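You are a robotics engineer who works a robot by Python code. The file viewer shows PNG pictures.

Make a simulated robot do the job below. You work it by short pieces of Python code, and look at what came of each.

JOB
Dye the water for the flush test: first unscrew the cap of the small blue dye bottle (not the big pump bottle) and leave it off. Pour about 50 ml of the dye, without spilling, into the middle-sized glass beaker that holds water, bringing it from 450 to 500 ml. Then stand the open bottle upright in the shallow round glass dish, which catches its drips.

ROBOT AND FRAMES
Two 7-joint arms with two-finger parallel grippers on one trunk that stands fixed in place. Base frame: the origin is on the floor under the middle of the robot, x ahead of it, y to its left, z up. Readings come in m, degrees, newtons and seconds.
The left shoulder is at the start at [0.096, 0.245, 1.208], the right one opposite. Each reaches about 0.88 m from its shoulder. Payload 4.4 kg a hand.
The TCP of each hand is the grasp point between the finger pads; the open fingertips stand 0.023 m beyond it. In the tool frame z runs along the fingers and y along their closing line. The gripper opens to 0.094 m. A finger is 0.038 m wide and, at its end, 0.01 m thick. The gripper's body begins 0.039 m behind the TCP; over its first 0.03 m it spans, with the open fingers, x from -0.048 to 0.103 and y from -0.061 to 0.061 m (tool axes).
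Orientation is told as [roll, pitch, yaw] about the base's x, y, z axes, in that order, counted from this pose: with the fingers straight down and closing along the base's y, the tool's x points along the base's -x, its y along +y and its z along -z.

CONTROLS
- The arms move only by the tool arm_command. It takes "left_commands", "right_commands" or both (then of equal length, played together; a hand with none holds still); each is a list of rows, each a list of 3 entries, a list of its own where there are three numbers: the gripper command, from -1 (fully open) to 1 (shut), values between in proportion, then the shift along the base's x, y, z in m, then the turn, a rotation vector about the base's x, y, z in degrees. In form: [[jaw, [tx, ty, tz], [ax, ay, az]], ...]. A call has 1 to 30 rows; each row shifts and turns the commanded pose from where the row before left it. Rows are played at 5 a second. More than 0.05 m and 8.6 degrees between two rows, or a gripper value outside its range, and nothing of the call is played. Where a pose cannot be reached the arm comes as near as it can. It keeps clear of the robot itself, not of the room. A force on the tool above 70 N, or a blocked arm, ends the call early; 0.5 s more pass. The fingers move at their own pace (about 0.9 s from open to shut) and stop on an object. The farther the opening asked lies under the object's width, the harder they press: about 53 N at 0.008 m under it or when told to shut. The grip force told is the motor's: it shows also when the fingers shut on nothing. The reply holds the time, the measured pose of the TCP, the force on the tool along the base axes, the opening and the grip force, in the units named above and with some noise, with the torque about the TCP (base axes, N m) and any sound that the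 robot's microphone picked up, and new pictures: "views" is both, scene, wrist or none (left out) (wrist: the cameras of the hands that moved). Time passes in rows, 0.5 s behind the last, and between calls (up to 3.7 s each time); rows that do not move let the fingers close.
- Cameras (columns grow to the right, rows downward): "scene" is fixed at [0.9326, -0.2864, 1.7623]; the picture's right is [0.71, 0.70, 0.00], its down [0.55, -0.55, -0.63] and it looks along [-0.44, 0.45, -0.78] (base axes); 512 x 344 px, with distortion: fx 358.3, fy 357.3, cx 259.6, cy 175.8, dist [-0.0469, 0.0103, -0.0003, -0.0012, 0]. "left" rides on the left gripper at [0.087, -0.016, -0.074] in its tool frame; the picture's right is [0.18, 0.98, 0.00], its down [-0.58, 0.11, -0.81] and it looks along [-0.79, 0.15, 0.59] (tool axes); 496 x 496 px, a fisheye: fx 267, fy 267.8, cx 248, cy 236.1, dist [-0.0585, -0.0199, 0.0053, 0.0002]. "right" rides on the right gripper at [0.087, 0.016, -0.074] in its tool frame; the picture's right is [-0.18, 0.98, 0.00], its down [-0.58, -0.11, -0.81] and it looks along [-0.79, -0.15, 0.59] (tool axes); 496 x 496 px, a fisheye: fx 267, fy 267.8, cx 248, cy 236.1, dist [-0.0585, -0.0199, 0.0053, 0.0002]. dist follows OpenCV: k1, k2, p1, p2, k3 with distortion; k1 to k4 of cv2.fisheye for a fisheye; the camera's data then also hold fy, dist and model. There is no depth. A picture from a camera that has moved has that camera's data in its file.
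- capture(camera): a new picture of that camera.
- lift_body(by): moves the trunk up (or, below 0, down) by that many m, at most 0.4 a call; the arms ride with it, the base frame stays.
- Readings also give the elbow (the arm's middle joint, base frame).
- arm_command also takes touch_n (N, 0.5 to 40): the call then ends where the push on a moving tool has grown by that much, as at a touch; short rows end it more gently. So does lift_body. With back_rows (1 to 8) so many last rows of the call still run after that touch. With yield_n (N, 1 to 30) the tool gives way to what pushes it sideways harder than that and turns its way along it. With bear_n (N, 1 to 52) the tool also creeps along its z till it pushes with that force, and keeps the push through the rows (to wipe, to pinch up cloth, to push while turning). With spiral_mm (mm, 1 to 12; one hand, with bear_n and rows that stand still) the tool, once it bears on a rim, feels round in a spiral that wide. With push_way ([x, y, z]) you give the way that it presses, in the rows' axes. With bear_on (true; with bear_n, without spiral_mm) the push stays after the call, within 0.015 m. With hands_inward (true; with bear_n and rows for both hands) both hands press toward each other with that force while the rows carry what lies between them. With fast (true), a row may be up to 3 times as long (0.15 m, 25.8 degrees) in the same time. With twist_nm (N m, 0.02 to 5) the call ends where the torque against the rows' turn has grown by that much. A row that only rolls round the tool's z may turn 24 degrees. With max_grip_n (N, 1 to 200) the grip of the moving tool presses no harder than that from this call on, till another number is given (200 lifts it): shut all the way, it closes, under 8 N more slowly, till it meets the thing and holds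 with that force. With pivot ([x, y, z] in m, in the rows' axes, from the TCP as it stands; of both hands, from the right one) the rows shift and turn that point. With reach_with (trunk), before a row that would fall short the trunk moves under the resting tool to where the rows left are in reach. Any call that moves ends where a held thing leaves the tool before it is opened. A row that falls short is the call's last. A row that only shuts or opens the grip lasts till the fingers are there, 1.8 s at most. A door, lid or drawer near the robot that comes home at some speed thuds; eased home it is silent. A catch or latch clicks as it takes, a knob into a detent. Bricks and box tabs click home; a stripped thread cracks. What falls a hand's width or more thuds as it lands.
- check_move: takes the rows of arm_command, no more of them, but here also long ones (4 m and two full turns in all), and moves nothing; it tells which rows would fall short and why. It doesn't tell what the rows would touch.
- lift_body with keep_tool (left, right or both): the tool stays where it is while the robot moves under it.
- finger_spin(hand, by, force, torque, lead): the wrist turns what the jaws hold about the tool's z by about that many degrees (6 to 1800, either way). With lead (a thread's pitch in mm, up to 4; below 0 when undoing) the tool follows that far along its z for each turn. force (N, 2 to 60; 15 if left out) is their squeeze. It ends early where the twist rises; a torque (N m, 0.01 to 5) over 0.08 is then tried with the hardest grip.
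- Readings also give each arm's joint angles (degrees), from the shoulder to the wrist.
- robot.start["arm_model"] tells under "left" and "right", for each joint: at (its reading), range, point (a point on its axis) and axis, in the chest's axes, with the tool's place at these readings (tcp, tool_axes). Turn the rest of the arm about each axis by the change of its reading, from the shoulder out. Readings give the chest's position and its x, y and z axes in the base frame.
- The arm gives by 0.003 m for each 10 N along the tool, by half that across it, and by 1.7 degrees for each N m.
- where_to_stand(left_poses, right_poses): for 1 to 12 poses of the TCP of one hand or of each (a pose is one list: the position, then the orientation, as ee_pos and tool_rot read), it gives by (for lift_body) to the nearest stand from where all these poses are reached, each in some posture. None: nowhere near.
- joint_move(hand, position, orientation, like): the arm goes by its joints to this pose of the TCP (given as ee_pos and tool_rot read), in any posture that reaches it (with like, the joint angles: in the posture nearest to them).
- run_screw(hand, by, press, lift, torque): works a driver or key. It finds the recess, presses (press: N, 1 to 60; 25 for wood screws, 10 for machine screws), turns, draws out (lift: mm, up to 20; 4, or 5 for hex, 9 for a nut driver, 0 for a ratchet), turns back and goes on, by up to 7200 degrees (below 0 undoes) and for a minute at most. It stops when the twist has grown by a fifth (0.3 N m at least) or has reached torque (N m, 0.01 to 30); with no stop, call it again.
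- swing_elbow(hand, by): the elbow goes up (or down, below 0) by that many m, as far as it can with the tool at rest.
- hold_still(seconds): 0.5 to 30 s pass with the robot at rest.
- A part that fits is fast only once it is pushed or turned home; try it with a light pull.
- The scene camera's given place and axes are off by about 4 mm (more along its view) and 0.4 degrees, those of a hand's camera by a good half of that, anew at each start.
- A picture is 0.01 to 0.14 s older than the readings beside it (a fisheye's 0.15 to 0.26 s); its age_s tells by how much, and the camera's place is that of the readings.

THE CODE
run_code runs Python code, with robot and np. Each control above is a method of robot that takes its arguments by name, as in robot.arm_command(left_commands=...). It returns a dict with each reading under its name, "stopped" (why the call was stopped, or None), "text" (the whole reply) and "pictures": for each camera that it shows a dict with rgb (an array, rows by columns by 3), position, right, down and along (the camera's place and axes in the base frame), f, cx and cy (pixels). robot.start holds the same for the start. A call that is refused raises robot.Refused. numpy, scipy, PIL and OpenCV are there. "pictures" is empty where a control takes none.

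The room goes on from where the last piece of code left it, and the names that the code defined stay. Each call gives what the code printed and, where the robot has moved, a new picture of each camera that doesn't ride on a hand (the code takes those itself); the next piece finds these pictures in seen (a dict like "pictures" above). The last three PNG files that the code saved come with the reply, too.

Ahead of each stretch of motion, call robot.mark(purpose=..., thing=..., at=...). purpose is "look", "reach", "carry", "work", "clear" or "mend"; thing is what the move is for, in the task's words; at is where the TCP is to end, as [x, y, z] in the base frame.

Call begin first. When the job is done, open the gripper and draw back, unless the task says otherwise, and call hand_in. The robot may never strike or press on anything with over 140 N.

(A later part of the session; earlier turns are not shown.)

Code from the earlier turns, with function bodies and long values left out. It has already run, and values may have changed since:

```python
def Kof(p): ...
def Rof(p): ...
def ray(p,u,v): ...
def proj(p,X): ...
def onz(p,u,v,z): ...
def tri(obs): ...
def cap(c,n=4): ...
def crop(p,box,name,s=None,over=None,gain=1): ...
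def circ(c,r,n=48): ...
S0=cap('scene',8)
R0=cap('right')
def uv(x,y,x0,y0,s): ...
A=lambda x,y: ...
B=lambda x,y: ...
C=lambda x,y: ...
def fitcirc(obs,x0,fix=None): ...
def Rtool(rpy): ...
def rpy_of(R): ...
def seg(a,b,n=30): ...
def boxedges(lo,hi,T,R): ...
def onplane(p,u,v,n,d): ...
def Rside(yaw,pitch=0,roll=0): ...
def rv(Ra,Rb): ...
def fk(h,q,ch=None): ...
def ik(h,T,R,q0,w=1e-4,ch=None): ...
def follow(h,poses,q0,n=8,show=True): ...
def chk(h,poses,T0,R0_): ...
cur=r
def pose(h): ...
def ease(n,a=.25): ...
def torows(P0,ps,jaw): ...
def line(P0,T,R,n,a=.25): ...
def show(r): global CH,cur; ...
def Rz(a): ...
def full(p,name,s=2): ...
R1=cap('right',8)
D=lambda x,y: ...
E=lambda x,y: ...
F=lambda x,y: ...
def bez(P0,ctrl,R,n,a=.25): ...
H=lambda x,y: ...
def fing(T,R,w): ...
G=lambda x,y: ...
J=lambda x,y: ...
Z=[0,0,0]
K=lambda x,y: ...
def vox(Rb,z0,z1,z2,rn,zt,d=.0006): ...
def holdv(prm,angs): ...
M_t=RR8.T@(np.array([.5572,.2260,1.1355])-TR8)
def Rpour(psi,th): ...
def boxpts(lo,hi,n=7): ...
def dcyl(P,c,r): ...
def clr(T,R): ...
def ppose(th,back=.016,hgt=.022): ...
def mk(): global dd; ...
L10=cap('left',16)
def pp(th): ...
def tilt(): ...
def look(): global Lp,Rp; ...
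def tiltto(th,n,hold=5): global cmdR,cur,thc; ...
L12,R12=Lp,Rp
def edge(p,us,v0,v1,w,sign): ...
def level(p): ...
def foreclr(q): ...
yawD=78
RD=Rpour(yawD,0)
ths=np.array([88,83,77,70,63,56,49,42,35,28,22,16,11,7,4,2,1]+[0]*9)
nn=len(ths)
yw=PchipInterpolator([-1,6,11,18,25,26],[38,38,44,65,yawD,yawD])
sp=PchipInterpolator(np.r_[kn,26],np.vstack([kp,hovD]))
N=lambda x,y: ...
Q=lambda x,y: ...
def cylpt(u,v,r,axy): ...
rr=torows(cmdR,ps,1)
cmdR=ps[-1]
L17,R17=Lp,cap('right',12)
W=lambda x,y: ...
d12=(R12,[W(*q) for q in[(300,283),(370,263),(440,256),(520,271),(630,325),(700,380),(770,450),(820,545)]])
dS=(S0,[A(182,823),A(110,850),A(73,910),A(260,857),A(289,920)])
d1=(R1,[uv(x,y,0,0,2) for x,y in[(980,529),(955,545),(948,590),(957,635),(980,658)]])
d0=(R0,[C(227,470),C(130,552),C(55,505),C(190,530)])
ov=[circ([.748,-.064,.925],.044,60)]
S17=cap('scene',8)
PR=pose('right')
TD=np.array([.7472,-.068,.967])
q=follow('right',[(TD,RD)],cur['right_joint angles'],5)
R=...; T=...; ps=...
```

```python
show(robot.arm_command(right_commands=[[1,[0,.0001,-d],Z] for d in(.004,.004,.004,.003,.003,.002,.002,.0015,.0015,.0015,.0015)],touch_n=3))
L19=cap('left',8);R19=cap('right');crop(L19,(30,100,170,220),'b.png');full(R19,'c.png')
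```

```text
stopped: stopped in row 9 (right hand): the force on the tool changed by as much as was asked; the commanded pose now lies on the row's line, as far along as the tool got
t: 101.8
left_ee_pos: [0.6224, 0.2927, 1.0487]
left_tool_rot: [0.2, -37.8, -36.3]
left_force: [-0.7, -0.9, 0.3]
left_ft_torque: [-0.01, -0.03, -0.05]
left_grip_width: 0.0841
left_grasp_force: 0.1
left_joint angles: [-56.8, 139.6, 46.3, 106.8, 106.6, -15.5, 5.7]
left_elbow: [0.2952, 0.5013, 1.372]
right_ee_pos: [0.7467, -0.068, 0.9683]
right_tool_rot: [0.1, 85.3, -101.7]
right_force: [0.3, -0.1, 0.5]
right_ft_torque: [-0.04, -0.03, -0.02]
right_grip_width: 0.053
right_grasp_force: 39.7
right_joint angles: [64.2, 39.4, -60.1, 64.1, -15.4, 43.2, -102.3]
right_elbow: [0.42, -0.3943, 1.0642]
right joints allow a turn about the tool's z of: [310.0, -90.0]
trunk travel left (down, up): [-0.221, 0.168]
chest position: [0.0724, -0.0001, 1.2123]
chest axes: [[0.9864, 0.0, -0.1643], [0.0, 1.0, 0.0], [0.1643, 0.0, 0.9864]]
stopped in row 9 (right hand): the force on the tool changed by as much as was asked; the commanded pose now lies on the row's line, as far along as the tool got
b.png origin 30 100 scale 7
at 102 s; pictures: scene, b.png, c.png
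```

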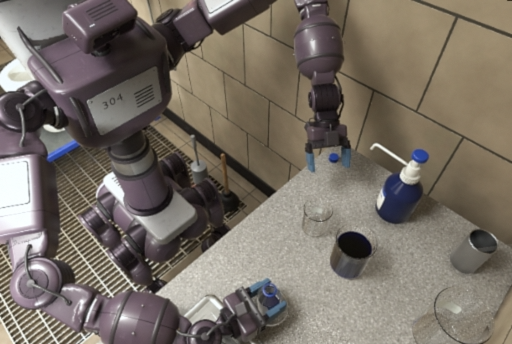

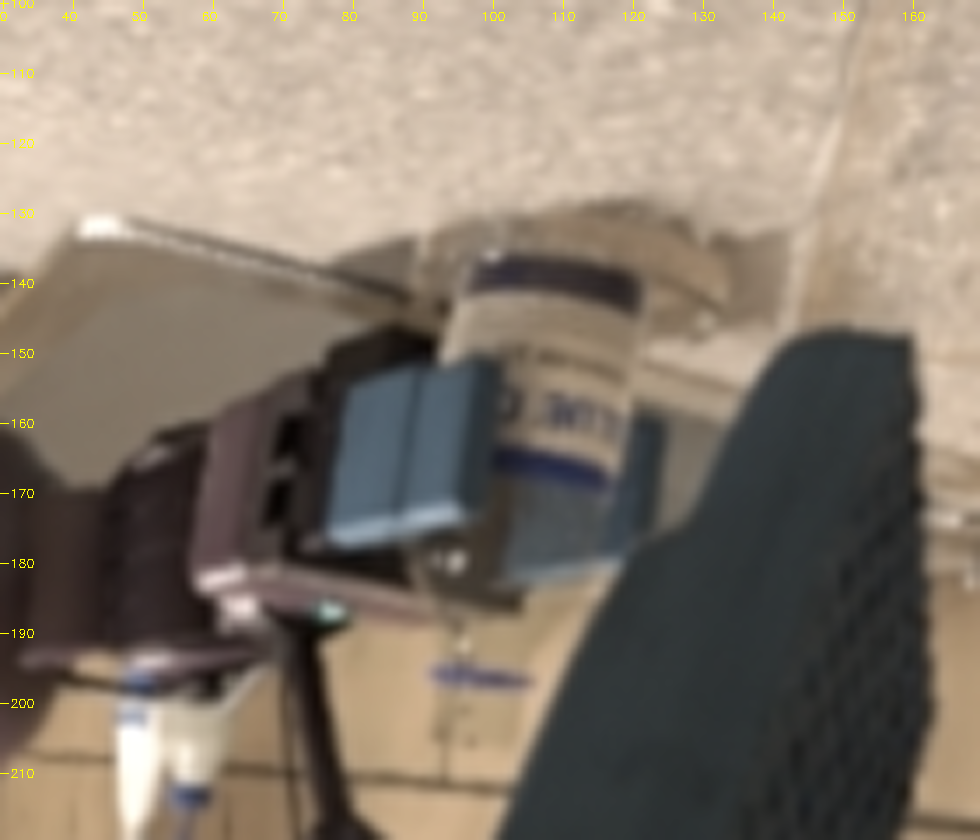

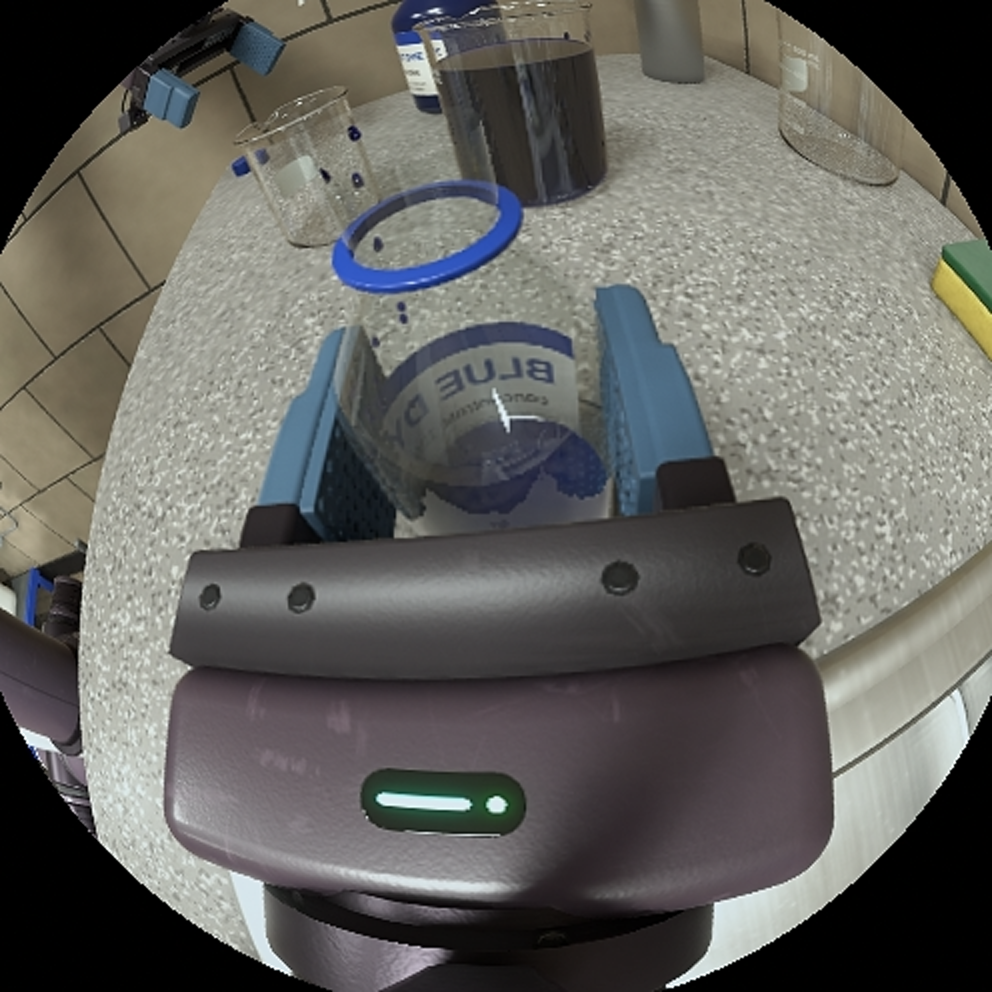

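```python
PR=pose('right');fw=Rz(yawD)@np.array([1.,0,0])
end=PR[0]-.11*fw+[-.02,0,.08]
ps=[PR]*4+bez(PR,[PR[0]-.07*fw+[0,0,.035],end],PR[1],11,.35)
q=follow('right',ps[4::2],cur['right_joint angles'],2,show=False);print(foreclr(q),fk('right',q)[2][3])
robot.mark(purpose='clear',thing='small blue dye bottle',at=[float(x) for x in end])
show(robot.arm_command(right_commands=torows(PR,ps,-1)))
S20=cap('scene',8);L20=cap('left',12);R20=cap('right',6);print(level(L20))
crop(S20,(230,130,512,344),'a.png',s=4);full(R20,'b.png');full(L20,'c.png')
```

```text
0.098 [ 0.3699 -0.4971  1.1176]
stopped: None
t: 105.7
left_ee_pos: [0.6224, 0.2928, 1.0488]
left_tool_rot: [0.2, -37.9, -36.3]
left_force: [-0.4, 0.1, 0.7]
left_ft_torque: [0.04, 0.0, -0.01]
left_grip_width: 0.0841
left_grasp_force: 0.2
left_joint angles: [-56.8, 139.6, 46.3, 106.8, 106.6, -15.5, 5.7]
left_elbow: [0.2952, 0.5013, 1.372]
right_ee_pos: [0.7038, -0.1742, 1.0489]
right_tool_rot: [-0.3, 85.3, -102.1]
right_force: [0.1, -0.3, -0.4]
right_ft_torque: [0.01, -0.03, 0.0]
right_grip_width: 0.0939
right_grasp_force: 0.2
right_joint angles: [60.5, 58.3, -55.5, 82.1, -13.9, 44.1, -95.6]
right_elbow: [0.3673, -0.4949, 1.1146]
right joints allow a turn about the tool's z of: [310.0, -100.0]
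trunk travel left (down, up): [-0.221, 0.168]
chest position: [0.0724, 0.0, 1.2123]
chest axes: [[0.9864, 0.0, -0.1643], [0.0, 1.0, -0.0001], [0.1643, 0.0001, 0.9864]]
[186.67 182.54 195.85 225.71   0.23]
a.png origin 230 130 scale 4
at 106 s; pictures: scene, a.png, b.png, c.png
```

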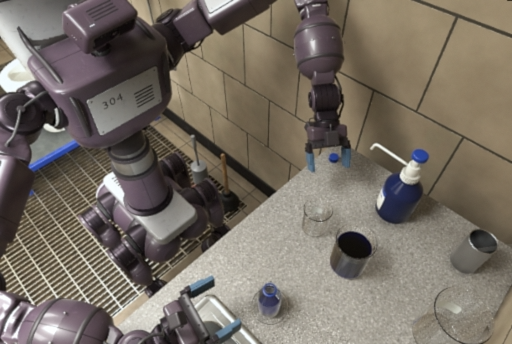

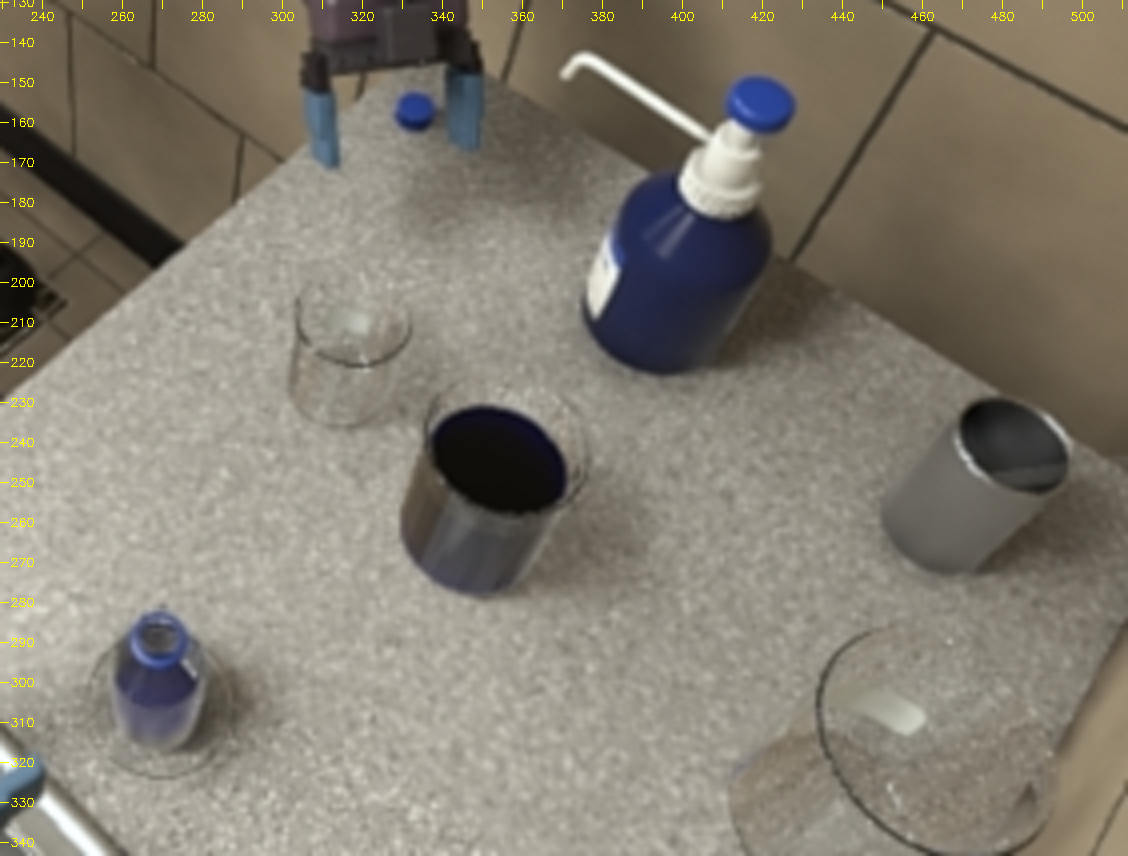

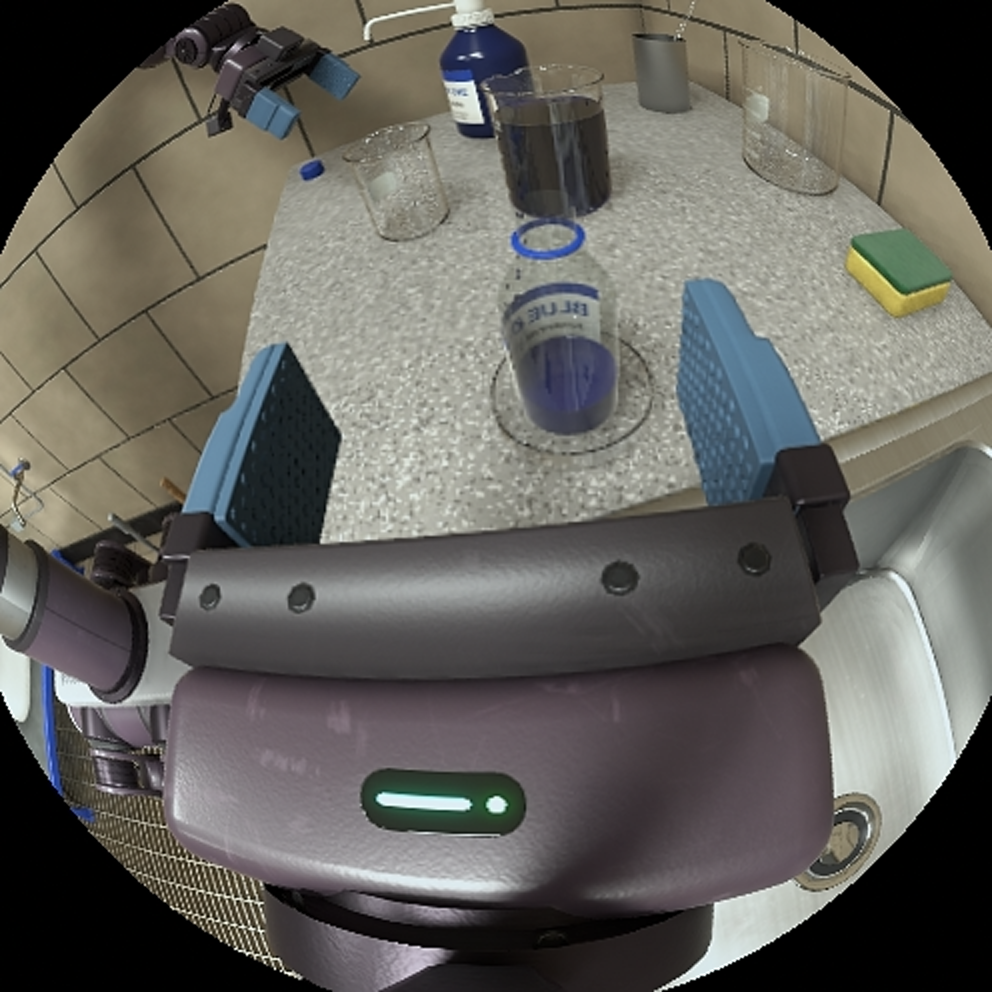

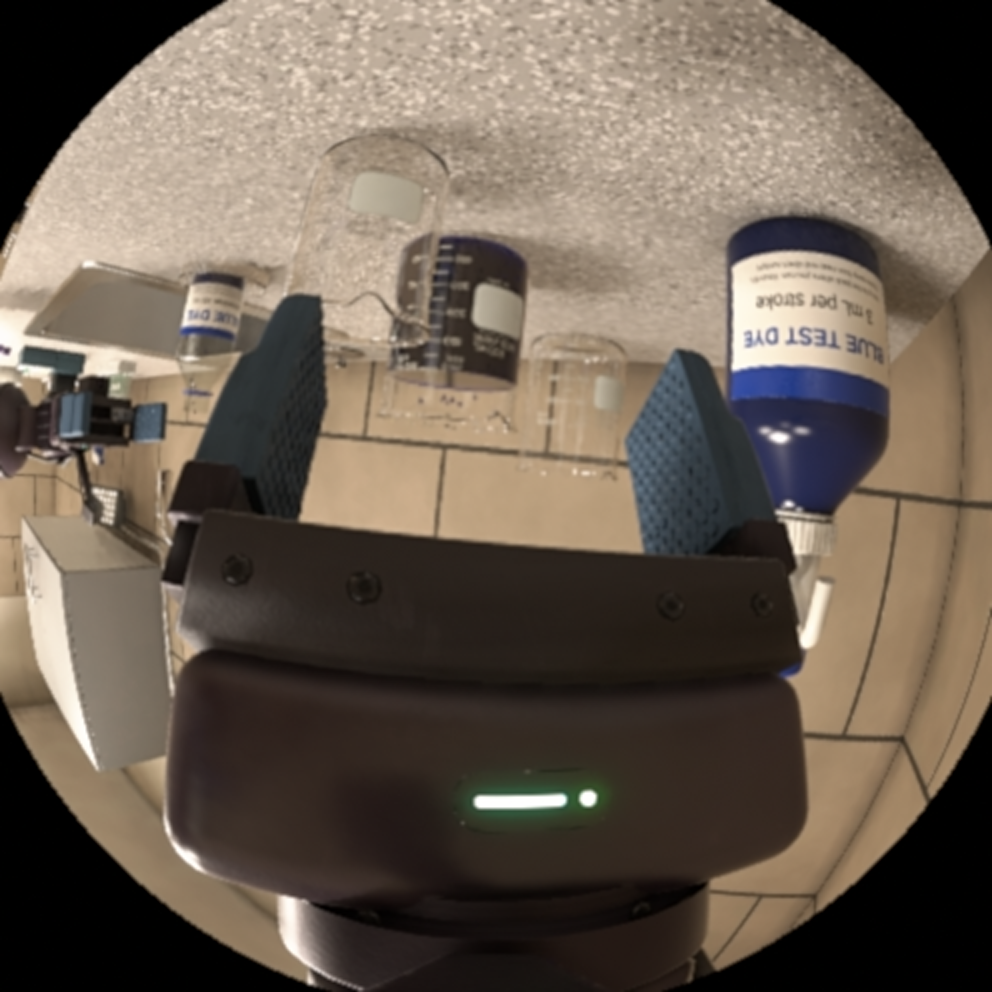

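Request:
hand_in()

```text
Handed in.
```

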